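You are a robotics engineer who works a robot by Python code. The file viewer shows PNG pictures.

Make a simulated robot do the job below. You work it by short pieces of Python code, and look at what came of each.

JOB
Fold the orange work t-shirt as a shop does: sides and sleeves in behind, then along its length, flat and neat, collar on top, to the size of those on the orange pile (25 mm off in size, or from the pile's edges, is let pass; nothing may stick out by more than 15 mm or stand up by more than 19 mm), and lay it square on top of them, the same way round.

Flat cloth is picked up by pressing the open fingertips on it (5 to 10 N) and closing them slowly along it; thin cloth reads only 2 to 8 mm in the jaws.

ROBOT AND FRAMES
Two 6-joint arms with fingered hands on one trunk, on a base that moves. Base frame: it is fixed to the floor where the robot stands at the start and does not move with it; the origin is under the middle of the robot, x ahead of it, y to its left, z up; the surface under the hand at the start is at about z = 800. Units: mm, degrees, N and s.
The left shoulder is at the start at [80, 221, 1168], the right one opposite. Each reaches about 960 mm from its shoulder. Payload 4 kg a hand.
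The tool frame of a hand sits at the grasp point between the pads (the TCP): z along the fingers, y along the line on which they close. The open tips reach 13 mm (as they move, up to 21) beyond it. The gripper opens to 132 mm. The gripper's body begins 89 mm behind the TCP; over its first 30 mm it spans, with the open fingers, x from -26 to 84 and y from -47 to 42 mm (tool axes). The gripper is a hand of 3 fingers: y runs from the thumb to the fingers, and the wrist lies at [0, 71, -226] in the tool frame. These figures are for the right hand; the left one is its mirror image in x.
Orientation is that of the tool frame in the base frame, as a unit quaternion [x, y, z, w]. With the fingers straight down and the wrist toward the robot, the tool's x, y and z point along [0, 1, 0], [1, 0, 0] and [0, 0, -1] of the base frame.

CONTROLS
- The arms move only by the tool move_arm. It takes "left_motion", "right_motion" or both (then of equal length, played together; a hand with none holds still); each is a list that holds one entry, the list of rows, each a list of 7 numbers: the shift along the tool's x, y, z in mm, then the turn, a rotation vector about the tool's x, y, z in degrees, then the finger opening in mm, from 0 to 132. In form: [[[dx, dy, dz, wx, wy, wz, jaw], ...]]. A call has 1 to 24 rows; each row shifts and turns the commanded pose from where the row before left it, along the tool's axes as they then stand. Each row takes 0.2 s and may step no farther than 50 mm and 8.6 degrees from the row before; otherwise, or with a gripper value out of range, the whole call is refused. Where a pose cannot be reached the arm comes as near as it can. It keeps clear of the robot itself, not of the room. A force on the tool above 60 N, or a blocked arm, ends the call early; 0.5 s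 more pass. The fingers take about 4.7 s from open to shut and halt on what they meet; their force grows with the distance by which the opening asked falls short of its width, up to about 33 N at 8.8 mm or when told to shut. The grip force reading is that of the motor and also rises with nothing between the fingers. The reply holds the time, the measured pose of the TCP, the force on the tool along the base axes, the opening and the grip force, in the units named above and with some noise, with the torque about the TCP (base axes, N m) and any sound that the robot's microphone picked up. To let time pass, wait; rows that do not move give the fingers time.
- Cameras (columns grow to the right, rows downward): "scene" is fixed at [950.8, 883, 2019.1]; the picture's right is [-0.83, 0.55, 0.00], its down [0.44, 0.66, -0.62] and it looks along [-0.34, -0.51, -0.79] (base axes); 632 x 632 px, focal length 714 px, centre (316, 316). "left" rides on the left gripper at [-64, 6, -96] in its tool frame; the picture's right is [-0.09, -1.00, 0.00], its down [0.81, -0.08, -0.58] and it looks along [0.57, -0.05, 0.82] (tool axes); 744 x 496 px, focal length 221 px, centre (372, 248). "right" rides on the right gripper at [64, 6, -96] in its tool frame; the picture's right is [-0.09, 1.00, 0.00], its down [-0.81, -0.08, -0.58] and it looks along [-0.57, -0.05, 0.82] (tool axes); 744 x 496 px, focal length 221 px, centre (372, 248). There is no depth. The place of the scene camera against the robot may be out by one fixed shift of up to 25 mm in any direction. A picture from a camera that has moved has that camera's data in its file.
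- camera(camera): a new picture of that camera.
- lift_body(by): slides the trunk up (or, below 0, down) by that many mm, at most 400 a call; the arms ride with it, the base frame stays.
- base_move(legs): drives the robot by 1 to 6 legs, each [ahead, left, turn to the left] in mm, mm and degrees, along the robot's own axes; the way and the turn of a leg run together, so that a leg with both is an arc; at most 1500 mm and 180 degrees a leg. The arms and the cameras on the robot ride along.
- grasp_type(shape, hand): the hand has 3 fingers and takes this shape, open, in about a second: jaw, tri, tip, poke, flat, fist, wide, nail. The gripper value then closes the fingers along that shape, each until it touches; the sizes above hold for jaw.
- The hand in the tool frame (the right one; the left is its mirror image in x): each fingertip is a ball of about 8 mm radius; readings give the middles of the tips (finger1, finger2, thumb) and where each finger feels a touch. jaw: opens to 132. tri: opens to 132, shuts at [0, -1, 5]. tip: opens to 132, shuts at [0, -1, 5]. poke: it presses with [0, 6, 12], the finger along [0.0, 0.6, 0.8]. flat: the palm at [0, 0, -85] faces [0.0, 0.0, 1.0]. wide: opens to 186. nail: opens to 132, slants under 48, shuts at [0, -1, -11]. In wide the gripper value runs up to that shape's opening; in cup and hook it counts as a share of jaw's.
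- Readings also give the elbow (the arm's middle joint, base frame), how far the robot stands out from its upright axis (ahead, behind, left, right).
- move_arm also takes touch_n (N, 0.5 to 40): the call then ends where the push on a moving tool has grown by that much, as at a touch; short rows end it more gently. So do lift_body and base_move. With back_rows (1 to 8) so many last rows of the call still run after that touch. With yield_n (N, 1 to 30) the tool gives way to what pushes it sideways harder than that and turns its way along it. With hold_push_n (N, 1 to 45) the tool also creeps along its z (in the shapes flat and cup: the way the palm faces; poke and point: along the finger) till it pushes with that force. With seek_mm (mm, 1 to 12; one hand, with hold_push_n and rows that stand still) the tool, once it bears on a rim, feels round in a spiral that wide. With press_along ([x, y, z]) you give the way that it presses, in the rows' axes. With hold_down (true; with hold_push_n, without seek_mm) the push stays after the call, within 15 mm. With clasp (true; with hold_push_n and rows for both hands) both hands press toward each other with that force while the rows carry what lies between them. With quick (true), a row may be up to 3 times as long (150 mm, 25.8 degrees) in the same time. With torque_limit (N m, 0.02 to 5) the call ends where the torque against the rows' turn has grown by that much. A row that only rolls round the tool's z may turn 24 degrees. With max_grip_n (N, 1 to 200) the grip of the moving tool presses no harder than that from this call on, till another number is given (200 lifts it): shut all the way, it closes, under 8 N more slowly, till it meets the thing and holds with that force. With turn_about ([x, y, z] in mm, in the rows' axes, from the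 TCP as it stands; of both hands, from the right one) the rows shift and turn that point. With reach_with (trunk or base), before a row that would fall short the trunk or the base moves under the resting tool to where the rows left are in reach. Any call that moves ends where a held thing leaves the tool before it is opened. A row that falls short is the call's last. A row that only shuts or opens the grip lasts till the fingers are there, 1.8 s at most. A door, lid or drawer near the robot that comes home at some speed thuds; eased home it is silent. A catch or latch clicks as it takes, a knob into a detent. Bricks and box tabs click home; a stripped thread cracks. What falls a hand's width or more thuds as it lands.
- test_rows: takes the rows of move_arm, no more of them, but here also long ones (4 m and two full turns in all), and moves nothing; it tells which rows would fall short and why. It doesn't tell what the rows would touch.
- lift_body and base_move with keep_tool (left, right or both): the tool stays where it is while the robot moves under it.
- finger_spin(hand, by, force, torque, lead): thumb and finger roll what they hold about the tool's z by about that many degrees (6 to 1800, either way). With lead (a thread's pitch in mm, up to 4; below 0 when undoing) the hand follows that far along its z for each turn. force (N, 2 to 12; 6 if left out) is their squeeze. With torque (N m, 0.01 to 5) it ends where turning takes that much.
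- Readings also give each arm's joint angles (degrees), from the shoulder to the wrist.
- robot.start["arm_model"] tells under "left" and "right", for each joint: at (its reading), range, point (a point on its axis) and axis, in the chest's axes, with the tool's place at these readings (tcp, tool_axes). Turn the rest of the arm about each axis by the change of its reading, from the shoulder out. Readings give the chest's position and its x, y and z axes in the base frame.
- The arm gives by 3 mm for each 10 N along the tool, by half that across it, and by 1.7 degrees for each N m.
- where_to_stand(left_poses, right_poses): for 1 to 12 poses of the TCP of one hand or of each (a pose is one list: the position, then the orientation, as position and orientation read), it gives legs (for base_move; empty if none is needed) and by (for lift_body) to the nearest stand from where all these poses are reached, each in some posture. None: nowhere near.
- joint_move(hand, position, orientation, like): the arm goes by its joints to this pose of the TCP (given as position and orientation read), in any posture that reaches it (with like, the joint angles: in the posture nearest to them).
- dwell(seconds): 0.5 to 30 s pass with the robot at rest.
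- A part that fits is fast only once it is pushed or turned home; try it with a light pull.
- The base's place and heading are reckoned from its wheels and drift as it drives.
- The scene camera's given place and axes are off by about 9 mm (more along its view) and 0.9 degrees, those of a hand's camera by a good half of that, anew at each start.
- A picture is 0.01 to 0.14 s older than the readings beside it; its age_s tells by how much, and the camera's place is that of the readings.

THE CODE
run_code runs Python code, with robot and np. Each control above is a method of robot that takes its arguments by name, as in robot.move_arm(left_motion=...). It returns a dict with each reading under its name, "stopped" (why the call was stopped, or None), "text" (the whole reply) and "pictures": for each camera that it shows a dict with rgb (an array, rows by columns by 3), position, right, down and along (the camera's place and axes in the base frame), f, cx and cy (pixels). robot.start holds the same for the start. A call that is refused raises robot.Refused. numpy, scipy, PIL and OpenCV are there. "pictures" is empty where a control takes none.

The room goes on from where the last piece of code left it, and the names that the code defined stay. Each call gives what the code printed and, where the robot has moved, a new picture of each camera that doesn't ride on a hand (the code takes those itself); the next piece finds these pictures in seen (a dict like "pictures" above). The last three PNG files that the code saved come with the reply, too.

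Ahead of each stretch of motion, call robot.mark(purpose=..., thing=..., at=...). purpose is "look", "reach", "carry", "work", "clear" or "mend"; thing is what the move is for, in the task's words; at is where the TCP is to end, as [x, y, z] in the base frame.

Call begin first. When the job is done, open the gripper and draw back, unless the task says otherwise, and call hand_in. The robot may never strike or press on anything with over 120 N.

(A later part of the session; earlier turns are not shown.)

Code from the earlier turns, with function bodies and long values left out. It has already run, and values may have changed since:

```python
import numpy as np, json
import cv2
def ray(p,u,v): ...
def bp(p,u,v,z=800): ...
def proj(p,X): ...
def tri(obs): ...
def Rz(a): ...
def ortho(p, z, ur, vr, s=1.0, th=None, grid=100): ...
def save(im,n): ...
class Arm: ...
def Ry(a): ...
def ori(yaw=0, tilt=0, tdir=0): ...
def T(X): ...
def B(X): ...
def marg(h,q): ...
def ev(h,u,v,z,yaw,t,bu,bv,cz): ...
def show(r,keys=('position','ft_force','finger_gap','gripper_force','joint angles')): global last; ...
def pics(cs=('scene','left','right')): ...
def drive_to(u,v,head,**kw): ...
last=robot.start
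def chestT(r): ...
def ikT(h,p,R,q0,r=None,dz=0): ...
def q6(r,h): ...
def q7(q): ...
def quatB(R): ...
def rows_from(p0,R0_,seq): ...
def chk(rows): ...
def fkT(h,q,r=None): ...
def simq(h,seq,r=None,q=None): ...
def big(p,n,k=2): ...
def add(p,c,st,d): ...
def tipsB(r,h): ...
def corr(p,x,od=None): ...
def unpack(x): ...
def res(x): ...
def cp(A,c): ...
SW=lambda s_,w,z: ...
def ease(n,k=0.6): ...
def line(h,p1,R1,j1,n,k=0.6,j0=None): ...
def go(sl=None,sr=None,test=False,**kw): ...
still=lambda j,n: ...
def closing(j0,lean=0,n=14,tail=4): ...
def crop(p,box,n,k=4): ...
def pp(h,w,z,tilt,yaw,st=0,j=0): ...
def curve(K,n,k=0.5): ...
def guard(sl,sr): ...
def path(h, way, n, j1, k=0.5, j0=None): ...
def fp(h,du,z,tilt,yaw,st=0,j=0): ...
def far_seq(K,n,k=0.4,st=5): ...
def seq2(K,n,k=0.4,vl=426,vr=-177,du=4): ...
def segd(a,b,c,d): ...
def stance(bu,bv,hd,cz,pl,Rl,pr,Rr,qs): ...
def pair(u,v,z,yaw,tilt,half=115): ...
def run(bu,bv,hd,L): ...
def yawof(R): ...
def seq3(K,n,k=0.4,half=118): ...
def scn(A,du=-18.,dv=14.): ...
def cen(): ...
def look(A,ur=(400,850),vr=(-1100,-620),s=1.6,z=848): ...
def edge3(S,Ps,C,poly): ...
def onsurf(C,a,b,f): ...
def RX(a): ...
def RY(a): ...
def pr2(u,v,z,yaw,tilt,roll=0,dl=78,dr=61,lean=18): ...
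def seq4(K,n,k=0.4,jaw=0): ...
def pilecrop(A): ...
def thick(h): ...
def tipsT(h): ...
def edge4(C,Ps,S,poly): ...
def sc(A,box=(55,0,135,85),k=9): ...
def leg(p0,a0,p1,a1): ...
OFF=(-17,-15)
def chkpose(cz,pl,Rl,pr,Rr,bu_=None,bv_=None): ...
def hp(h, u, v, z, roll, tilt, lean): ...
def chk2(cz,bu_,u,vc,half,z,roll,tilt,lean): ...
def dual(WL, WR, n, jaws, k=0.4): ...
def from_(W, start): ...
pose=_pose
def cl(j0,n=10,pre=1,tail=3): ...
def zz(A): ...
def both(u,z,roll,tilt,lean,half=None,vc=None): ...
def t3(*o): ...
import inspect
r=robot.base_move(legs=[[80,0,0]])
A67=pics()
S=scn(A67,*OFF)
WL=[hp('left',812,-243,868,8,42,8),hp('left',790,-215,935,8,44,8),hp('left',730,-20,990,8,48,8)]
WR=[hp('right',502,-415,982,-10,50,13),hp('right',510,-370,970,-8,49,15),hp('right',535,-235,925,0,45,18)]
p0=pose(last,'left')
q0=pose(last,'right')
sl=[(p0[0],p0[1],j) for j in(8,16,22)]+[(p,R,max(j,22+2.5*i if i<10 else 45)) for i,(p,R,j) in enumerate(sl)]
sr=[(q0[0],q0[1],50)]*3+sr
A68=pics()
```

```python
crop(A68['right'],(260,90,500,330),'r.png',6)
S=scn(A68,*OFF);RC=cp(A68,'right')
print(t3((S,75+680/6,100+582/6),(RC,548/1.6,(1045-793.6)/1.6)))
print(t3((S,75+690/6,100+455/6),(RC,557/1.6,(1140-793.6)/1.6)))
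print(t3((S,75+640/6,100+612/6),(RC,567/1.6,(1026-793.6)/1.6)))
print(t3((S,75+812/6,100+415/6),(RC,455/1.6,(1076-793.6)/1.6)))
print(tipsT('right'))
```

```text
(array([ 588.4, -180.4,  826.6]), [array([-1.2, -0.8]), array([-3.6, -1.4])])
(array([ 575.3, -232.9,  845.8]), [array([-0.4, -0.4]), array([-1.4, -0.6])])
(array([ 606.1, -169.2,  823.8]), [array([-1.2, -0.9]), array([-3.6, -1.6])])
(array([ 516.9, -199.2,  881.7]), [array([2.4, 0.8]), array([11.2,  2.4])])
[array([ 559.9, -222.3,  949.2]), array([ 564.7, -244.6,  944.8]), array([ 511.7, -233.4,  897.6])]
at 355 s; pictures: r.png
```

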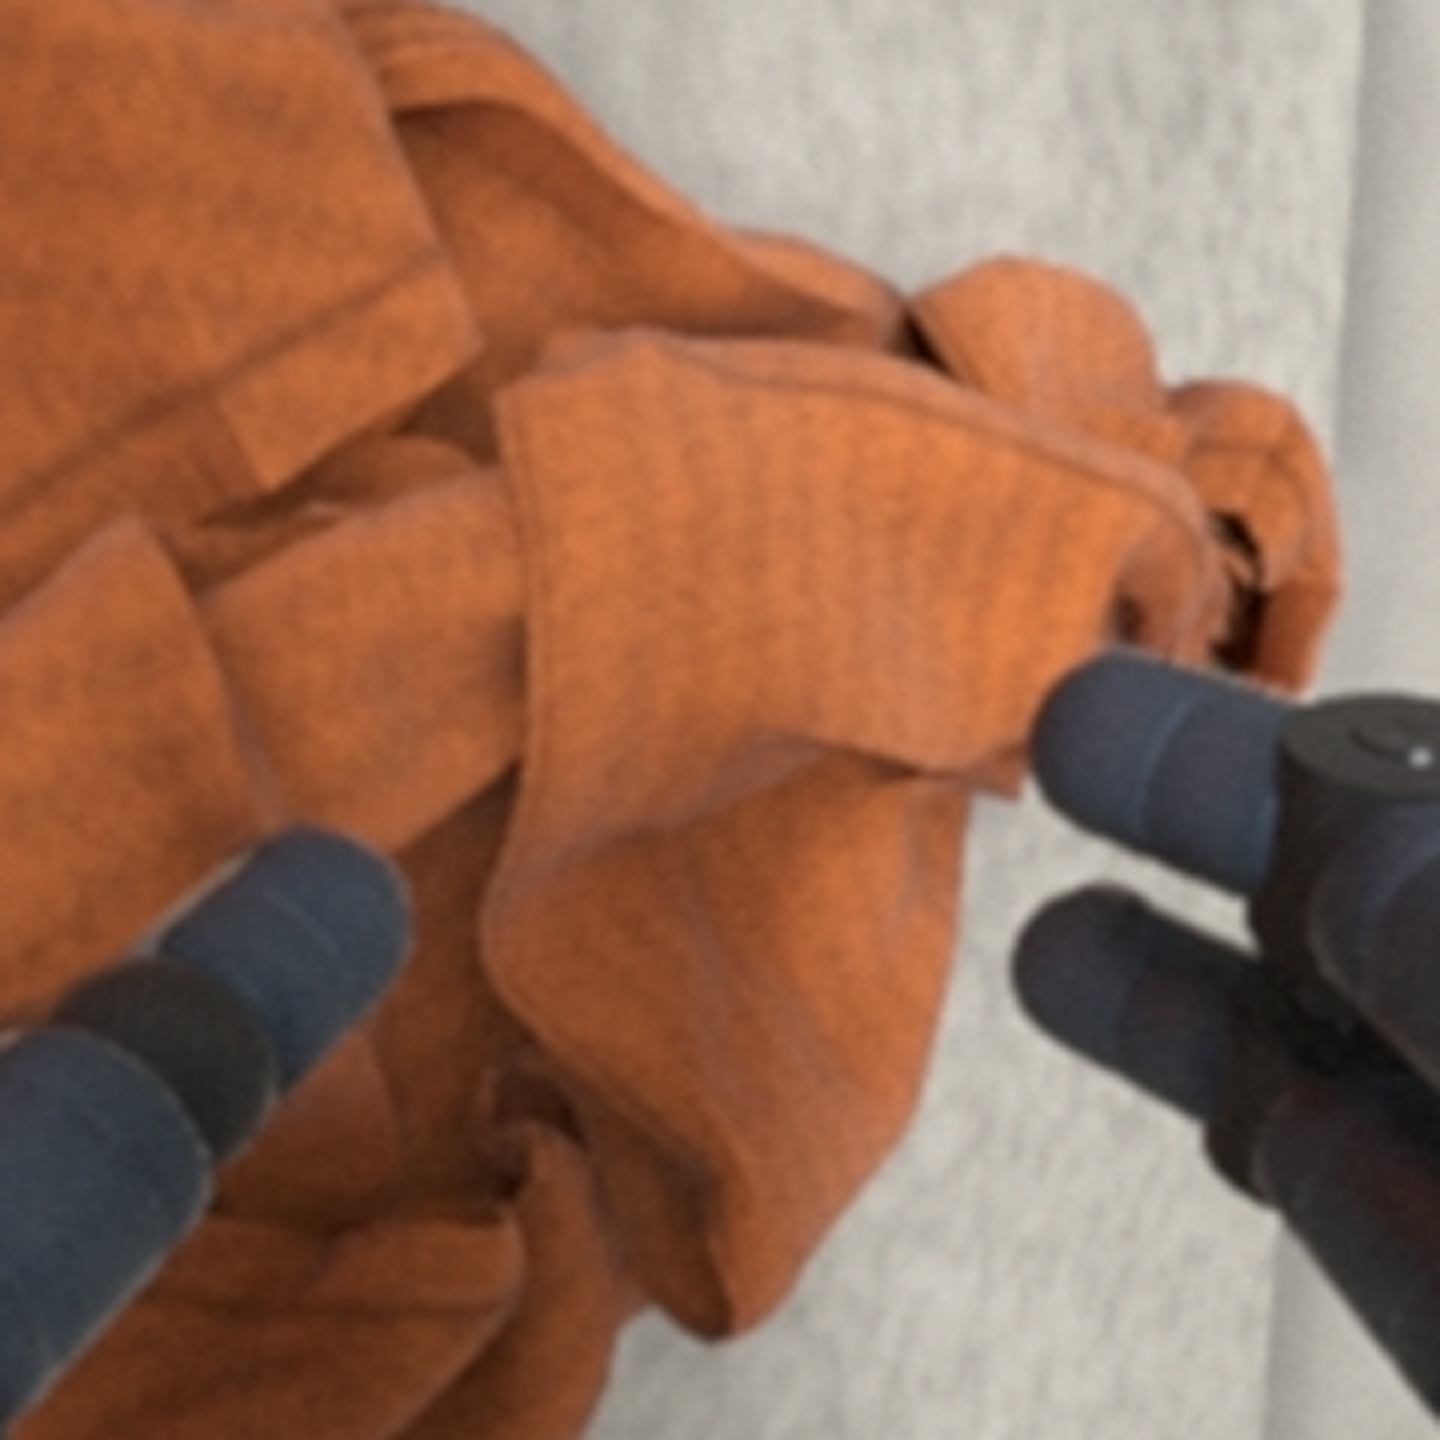

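```python
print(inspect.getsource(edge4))
S7=scn(A67,*OFF)
poly=[(75+x/6,100+y/6) for x,y in[(640,615),(645,598),(680,582),(683,520),(690,458),(678,410),(655,365),(630,325),(612,285)]]
pts=[(260+x/6,90+y/6) for x,y in[(497,400),(505,480),(522,600),(525,750),(500,860),(483,940),(510,1010),(570,1070)]]
print(edge4(RC,pts,S7,poly))
```

```text
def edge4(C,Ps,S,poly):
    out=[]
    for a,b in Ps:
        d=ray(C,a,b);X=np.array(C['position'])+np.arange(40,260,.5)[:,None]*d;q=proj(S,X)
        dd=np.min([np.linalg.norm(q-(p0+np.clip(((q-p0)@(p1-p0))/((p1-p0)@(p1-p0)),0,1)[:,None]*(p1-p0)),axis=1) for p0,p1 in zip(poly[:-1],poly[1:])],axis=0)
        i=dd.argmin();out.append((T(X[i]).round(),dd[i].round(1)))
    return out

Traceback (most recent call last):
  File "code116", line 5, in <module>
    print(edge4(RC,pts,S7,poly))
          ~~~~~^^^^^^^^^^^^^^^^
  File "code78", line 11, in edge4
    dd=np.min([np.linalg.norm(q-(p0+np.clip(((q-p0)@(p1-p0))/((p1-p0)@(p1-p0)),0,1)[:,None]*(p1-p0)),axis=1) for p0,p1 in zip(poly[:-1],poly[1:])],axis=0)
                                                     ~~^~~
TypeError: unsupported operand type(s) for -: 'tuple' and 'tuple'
at 355 s; pictures: none, as the robot has not moved
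```

```python
for o in edge4(RC,pts,S7,np.array(poly)): print(o)
# what lies beneath: ridge borders
for z in(810,820,830,840):
    print(z,[T(bp(RC,260+x/6,90+y/6,z)).round(0)[:2] for x,y in[(490,470),(510,770),(400,850),(460,850),(430,1000)]])
```

```text
(array([ 604., -180.,  812.]), np.float64(0.0))
(array([ 581., -194.,  842.]), np.float64(0.0))
(array([ 577., -210.,  848.]), np.float64(0.0))
(array([ 575., -232.,  848.]), np.float64(0.0))
(array([ 576., -250.,  836.]), np.float64(0.0))
(array([ 577., -266.,  827.]), np.float64(0.0))
(array([ 578., -278.,  831.]), np.float64(0.0))
(array([ 582., -288.,  840.]), np.float64(0.0))
810 [array([ 602., -191.]), array([ 599., -242.]), array([ 574., -251.]), array([ 586., -254.]), array([ 575., -279.])]
820 [array([ 595., -191.]), array([ 591., -240.]), array([ 568., -249.]), array([ 579., -251.]), array([ 569., -275.])]
830 [array([ 587., -192.]), array([ 584., -238.]), array([ 562., -246.]), array([ 573., -249.]), array([ 563., -272.])]
840 [array([ 580., -192.]), array([ 577., -236.]), array([ 556., -244.]), array([ 566., -246.]), array([ 557., -268.])]
at 355 s; pictures: none, as the robot has not moved
```

```python
poly=np.array([(75+x/6,100+y/6) for x,y in[(645,619),(580,616),(520,605),(440,578),(330,545),(280,530)]])
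pts=[(260+x/6,90+y/6) for x,y in[(548,342),(650,327),(760,338),(860,348),(940,372),(1020,412),(1150,460)]]
for o in edge4(RC,pts,S7,poly): print(o)
print(t3((S,75+683/6,100+600/6),(RC,260+482/6,90+350/6)))
print(T(RC['position']))
crop(A67['scene'],(135,160,215,225),'c.png',16)
```

```text
(array([ 612., -171.,  817.]), np.float64(0.0))
(array([ 630., -169.,  823.]), np.float64(0.0))
(array([ 648., -172.,  832.]), np.float64(0.9))
(array([ 659., -175.,  845.]), np.float64(3.2))
(array([ 668., -180.,  856.]), np.float64(5.8))
(array([ 676., -188.,  867.]), np.float64(9.4))
(array([ 688., -198.,  886.]), np.float64(15.2))
(array([ 588.5, -172.4,  824.1]), [array([-1.3, -0.9]), array([-4. , -1.6])])
[ 458.4 -201.9 1007.3]
at 355 s; pictures: c.png
```

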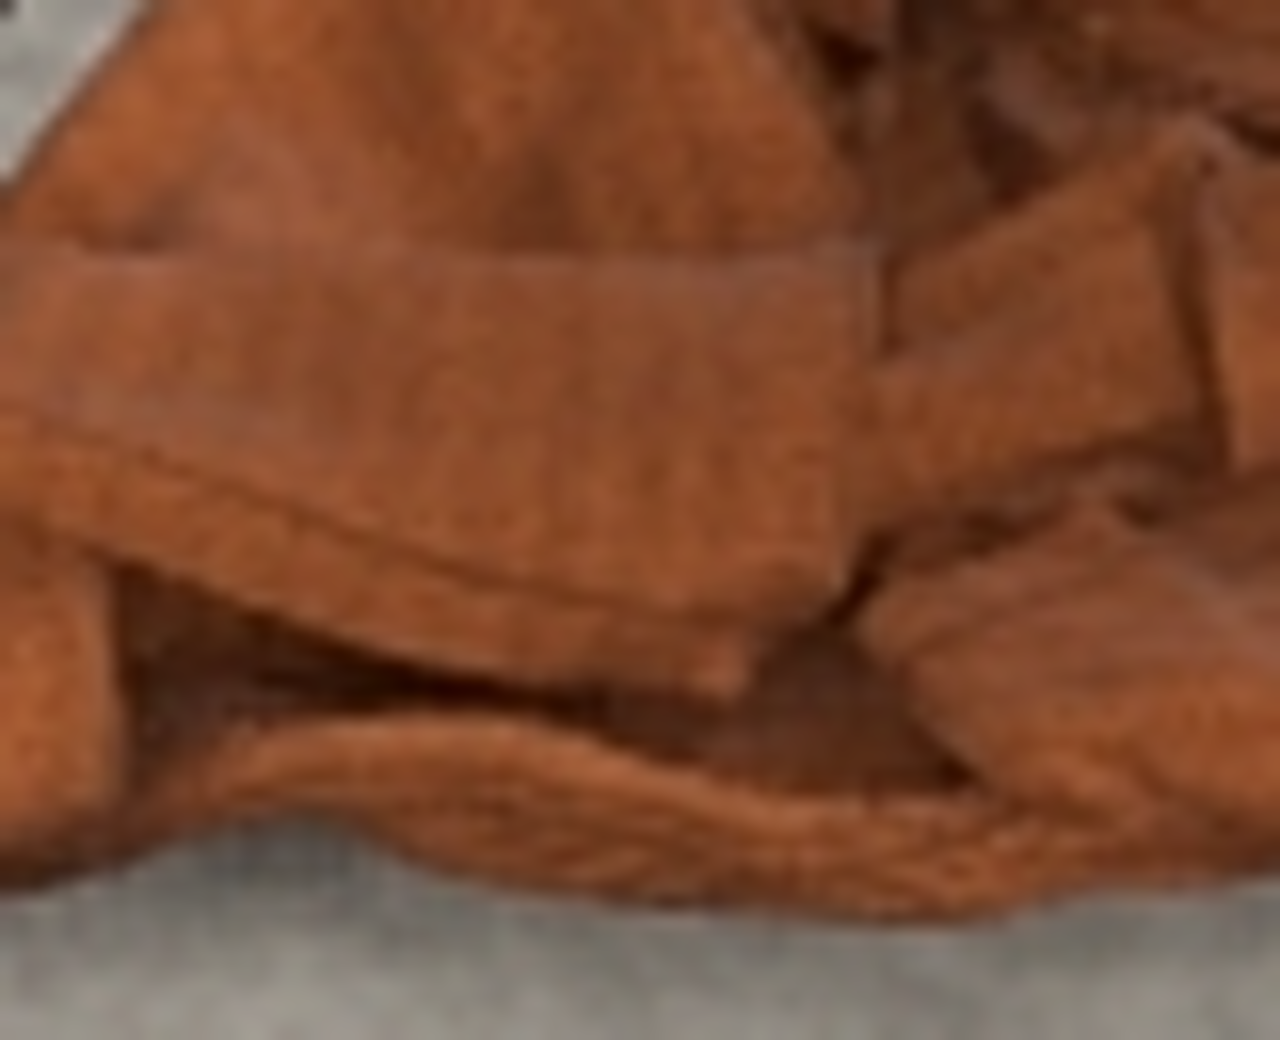

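```python
def thp(h,x,roll,tilt,lean,jaw=56):
    _,R=hp(h,0,0,0,roll,tilt,lean);return np.array(x,float)-R@np.array([0,-(jaw/2+8.5),4.3]),R
WR=[thp('right',x,0,t,l) for x,t,l in[((548,-229,862),45,15),((561,-228,829),45,12),((600,-227,830),46,12),((603,-214,850),46,12),((605,-198,857),46,12)]]
robot.mark(purpose='mend',thing='orange work t-shirt (take the hem by its right corner)',at=B(WR[-1][0]).tolist())
sl,sr=dual(None,WR,16,56,k=0.25)
if guard(sl,sr): go(sl,sr)
A69=pics();crop(A69['scene'],(75,100,305,235),'c.png',6);crop(A69['right'],(220,60,540,340),'r.png',4)
print(tipsT('right'))
```

```text
t 359.1 stopped None base [-66.0, -283.0, -23.1] chest [-63.5, -283.5, 1432.0]
  left T [729.4 -19.  989.3] F [ 0.2  0.2 -2.1] gap 59.5 gf 0.1 q [10.7, 19.3, 0.0, 94.1, 13.3, -107.9, -6.4]
  right T [ 627.3 -198.4  886.8] F [ 0.  -0.5  0.3] gap 55.0 gf 0.0 q [-34.2, 13.2, 0.0, 85.8, 4.7, -89.1, 26.9]
[array([ 653.8, -186.2,  909.9]), array([ 656.9, -209.1,  907. ]), array([ 605.6, -197. ,  858.2])]
at 359 s; pictures: scene, c.png, r.png
```

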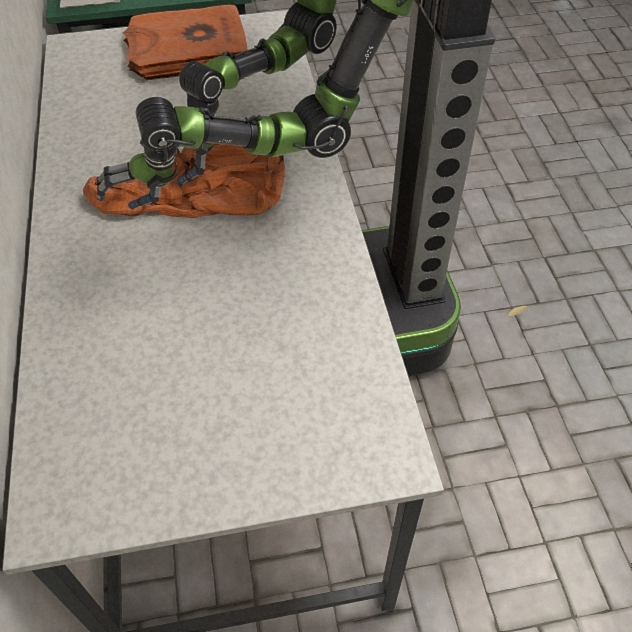

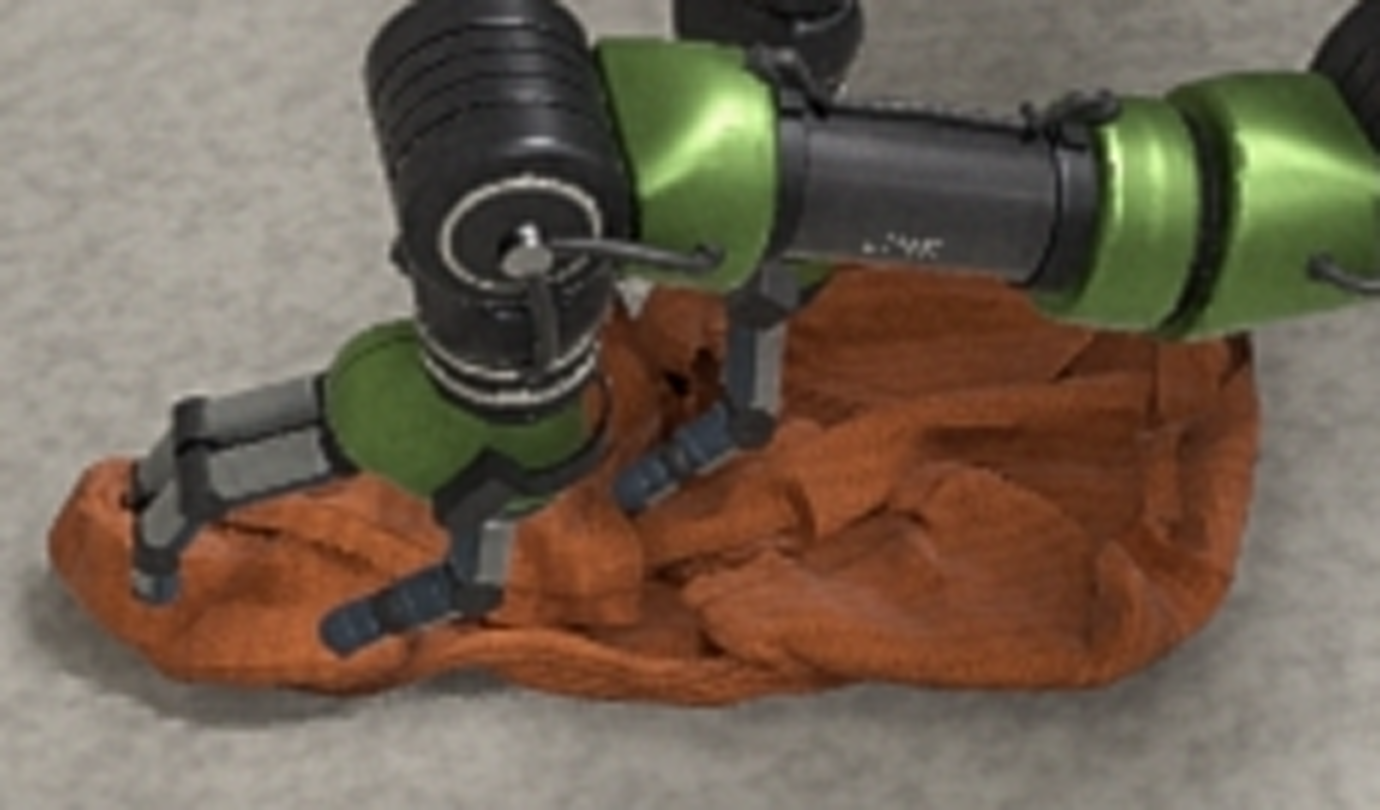

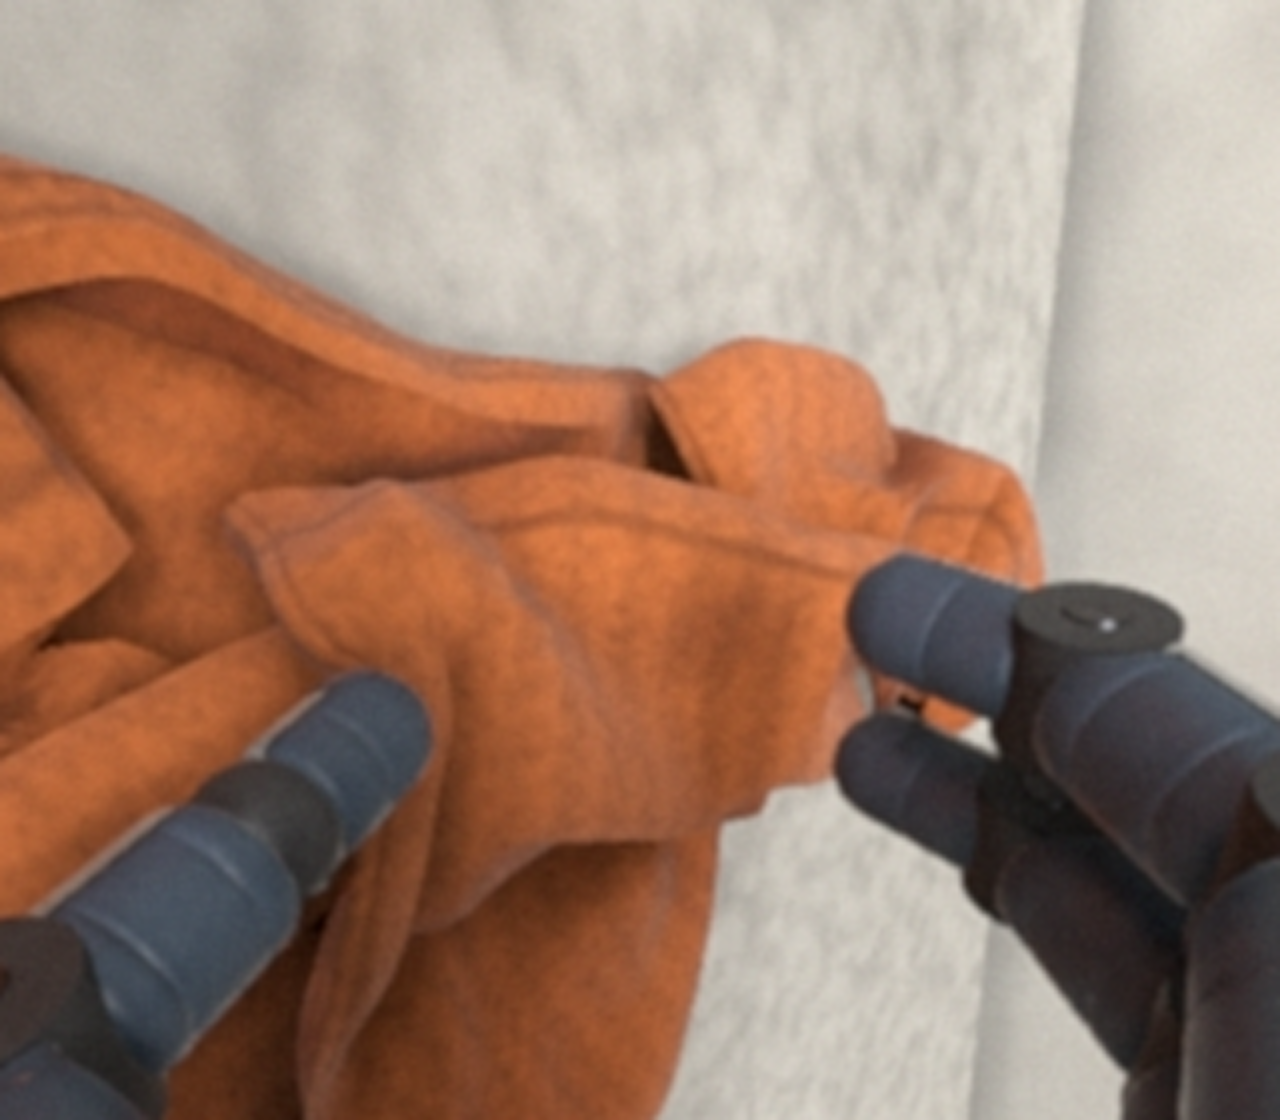

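```python
S=scn(A69,*OFF);RC=cp(A69,'right')
crop(A69['scene'],(135,160,215,225),'c.png',16)
print(t3((S,75+636/6,100+620/6),(RC,220+225/4,60+510/4)))
print(t3((S,75+598/6,100+590/6),(RC,220+390/4,60+482/4)))
for z in(820,835,850):
    print(z,[T(bp(RC,220+x/4,60+y/4,z)).round(0)[:2] for x,y in[(225,510),(285,625),(390,482),(540,630),(560,458),(440,680),(700,600)]])
print(T(RC['position']))
```

```text
(array([ 607.7, -168.7,  818.3]), [array([-0.9, -0.3]), array([-4. , -0.5])])
(array([ 621.2, -165. ,  842.6]), [array([-1.6, -1. ]), array([-7.7, -2.2])])
820 [array([ 609., -169.]), array([ 614., -189.]), array([ 639., -169.]), array([ 669., -204.]), array([ 680., -170.]), array([ 643., -208.]), array([ 722., -210.])]
835 [array([ 604., -168.]), array([ 608., -186.]), array([ 631., -168.]), array([ 657., -199.]), array([ 667., -169.]), array([ 633., -202.]), array([ 704., -205.])]
850 [array([ 598., -166.]), array([ 602., -182.]), array([ 622., -166.]), array([ 645., -194.]), array([ 654., -167.]), array([ 624., -197.]), array([ 687., -199.])]
[ 553.3 -154.2  964.7]
at 359 s; pictures: c.png
```

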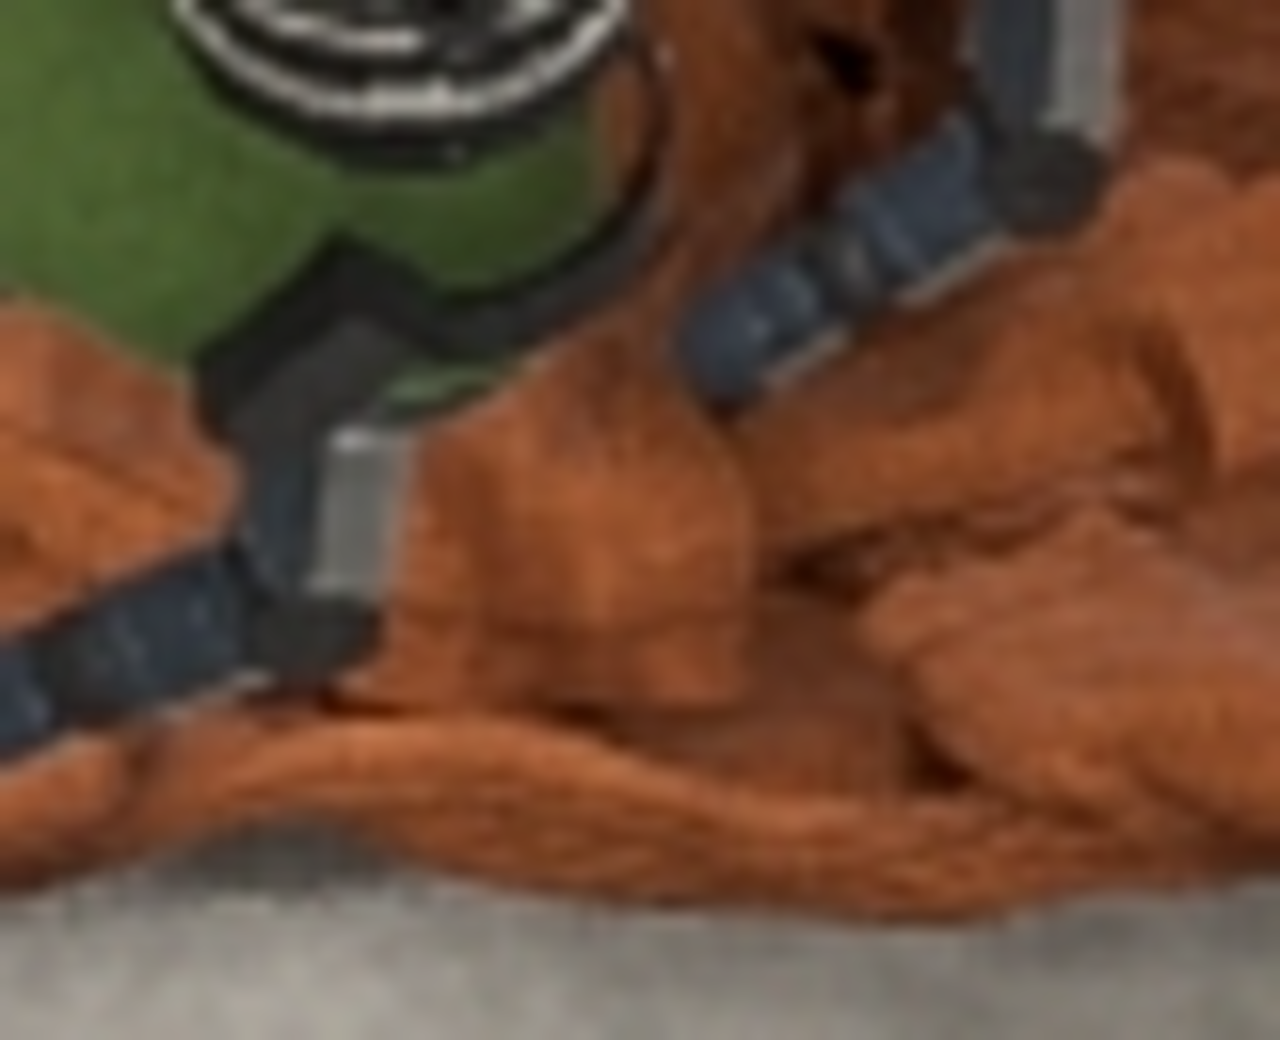

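```python
WR=[hp('right',620,-184,872,0,26,8),hp('right',626,-179,834,0,14,4)]
robot.mark(purpose='mend',thing='orange work t-shirt (take the hem by its right corner)',at=B(WR[-1][0]).tolist())
sl,sr=dual(None,WR,8,[56,54,50],k=0.3)
p,R=sr[-1][:2]
sr=sr+[(p,R,j) for j in np.linspace(44,0,9)]+[(p,R,0)]*2
if guard(sl,sr): go(sl,sr)
A70=pics();crop(A70['right'],(220,60,540,340),'r.png',4)
print(tipsT('right'),thick('right'))
```

```text
t 364.2 stopped None base [-66.0, -283.0, -23.1] chest [-62.9, -283.6, 1432.0]
  left T [729.5 -19.5 989.9] F [ 0.5  0.2 -2.4] gap 59.5 gf 0.1 q [10.6, 19.3, 0.0, 94.3, 13.3, -108.0, -6.3]
  right T [ 626.5 -179.1  833.5] F [0.1 0.  0.5] gap 11.0 gf 33.2 q [-31.7, 39.0, 0.0, 41.5, 16.2, -100.7, 30.8]
[array([ 633.5, -166.8,  833.7]), array([ 634.4, -190.9,  832.4]), array([ 620.9, -178.9,  832.9])] [(np.float64(12.2), 1.5), (np.float64(-11.9), 2.0)]
at 364 s; pictures: scene, r.png
```

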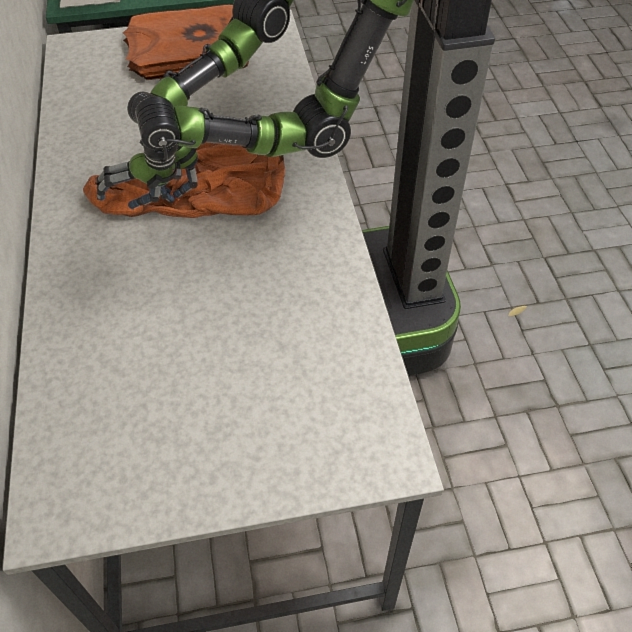

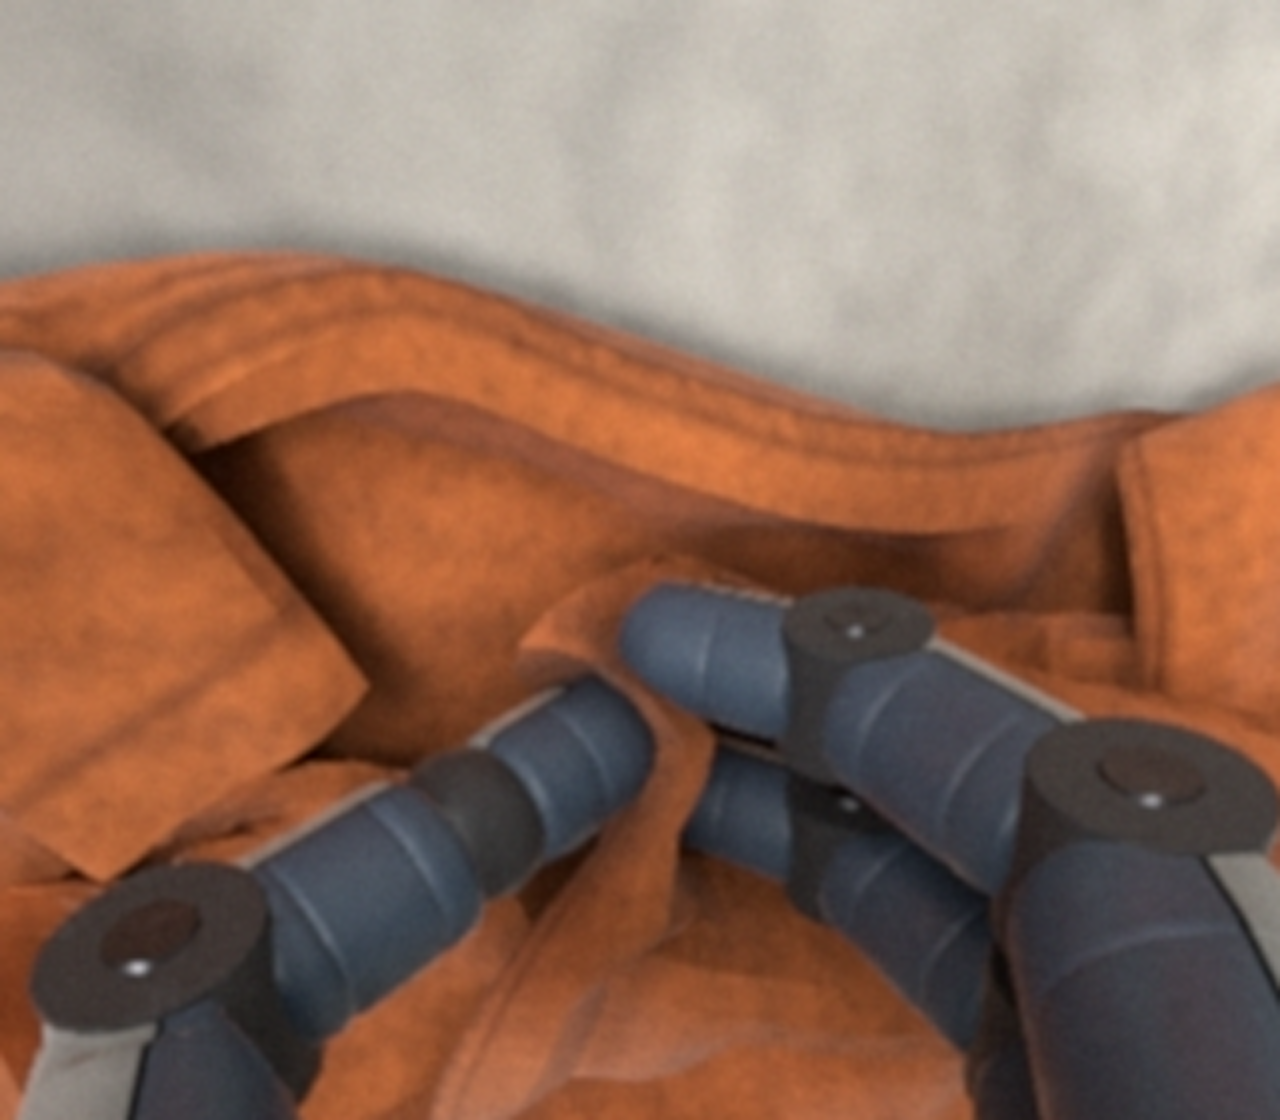

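```python
A70=pics();show(last);print(thick('right'))
big(A70['scene'],'s.png',2)
save(cv2.resize(np.vstack([A70['left']['rgb'],A70['right']['rgb']]),None,fx=1.6,fy=1.6,interpolation=cv2.INTER_CUBIC),'lr.png')
for x in[(650,-540,1020,0,48,0),(680,-540,1080,0,58,0),(700,-560,1000,0,45,0)]:
    print(x,chkpose(1432,*hp('left',700,-60,960,0,45,15),*hp('right',*x),bu_=45))
```

```text
t 364.2 stopped None base [-66.0, -283.0, -23.1] chest [-62.9, -283.6, 1432.0]
  left T [729.5 -19.5 989.9] F [ 0.5  0.2 -2.4] gap 59.5 gf 0.1 q [10.6, 19.3, 0.0, 94.3, 13.3, -108.0, -6.3]
  right T [ 626.5 -179.1  833.5] F [0.1 0.  0.5] gap 11.0 gf 33.2 q [-31.7, 39.0, 0.0, 41.5, 16.2, -100.7, 30.8]
[(np.float64(12.2), 1.5), (np.float64(-11.9), 2.0)]
(650, -540, 1020, 0, 48, 0) [(8, [8.0, 17.0, 93.0, 13.0, -107.0, -15.0]), (0, [4.0, 9.0, 113.0, 0.0, -115.0, -3.0])]
(680, -540, 1080, 0, 58, 0) [(8, [8.0, 17.0, 93.0, 13.0, -107.0, -15.0]), (4, [4.0, 12.0, 117.0, 1.0, -111.0, -3.0])]
(700, -560, 1000, 0, 45, 0) [(8, [8.0, 17.0, 93.0, 13.0, -107.0, -15.0]), (3, [6.0, 17.0, 100.0, 0.0, -112.0, -5.0])]
at 364 s; pictures: s.png, lr.png
```

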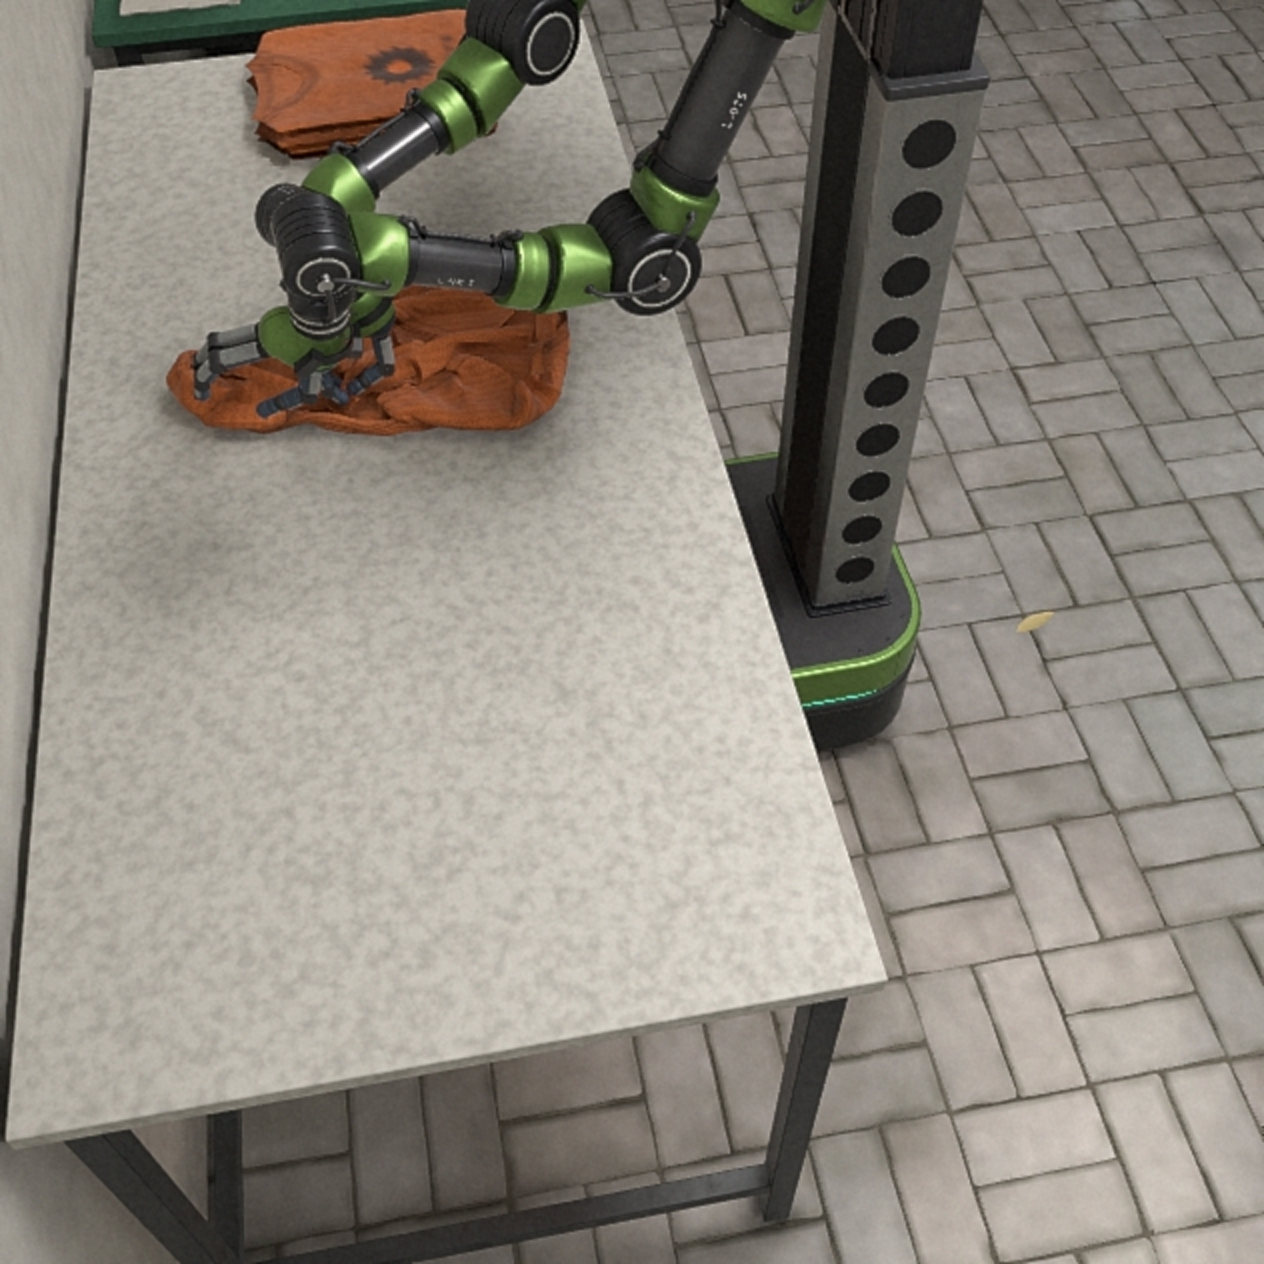

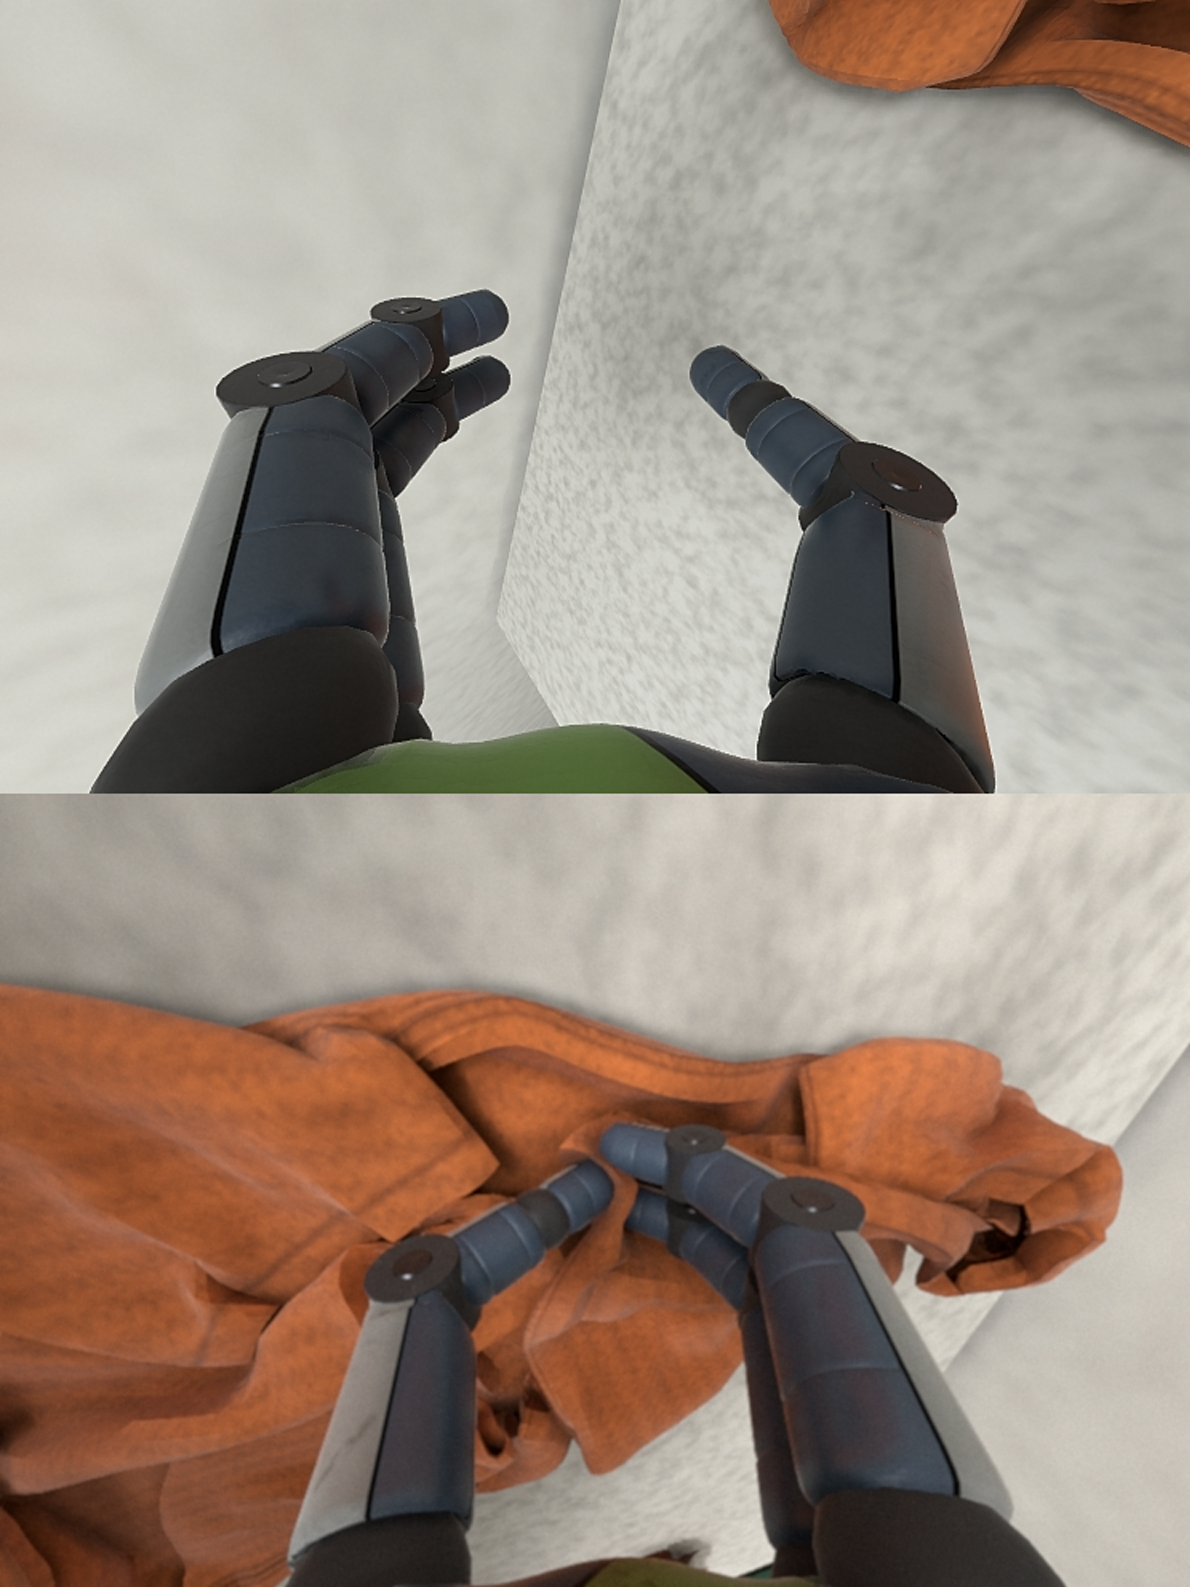

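```python
WR=[hp('right',635,-215,915,0,28,4),hp('right',670,-370,1010,0,48,2),hp('right',720,-560,1010,0,48,0)]
WL=[hp('left',722,-24,988,8,48,10),hp('left',700,-60,980,5,47,15),hp('left',640,-150,945,0,44,20)]
robot.mark(purpose='mend',thing='orange work t-shirt (open the hem out)',at=B(WR[-1][0]).tolist())
sl,sr=dual(WL,WR,18,{'left':56,'right':0},k=0.3)
if guard(sl,sr): go(sl,sr)
A71=pics();crop(A71['scene'],(55,60,305,235),'c.png',6)
save(cv2.resize(np.vstack([A71['left']['rgb'],A71['right']['rgb']]),None,fx=1.6,fy=1.6,interpolation=cv2.INTER_CUBIC),'lr.png');print(thick('right'))
```

```text
t 369.2 stopped None base [-66.1, -283.0, -23.1] chest [-64.2, -284.9, 1432.0]
  left T [ 640.3 -151.2  944.4] F [-0.2  1.8 -1.4] gap 55.5 gf 0.0 q [-0.9, 6.4, 0.0, 104.1, 15.8, -107.4, -8.0]
  right T [ 719.  -561.5 1008.8] F [ 0.8 -0.2 -0.2] gap 10.6 gf 33.0 q [6.2, 17.8, 0.0, 100.3, 0.8, -110.0, -5.3]
[(np.float64(12.7), 1.2), (np.float64(-11.9), 2.0)]
at 370 s; pictures: scene, c.png, lr.png
```

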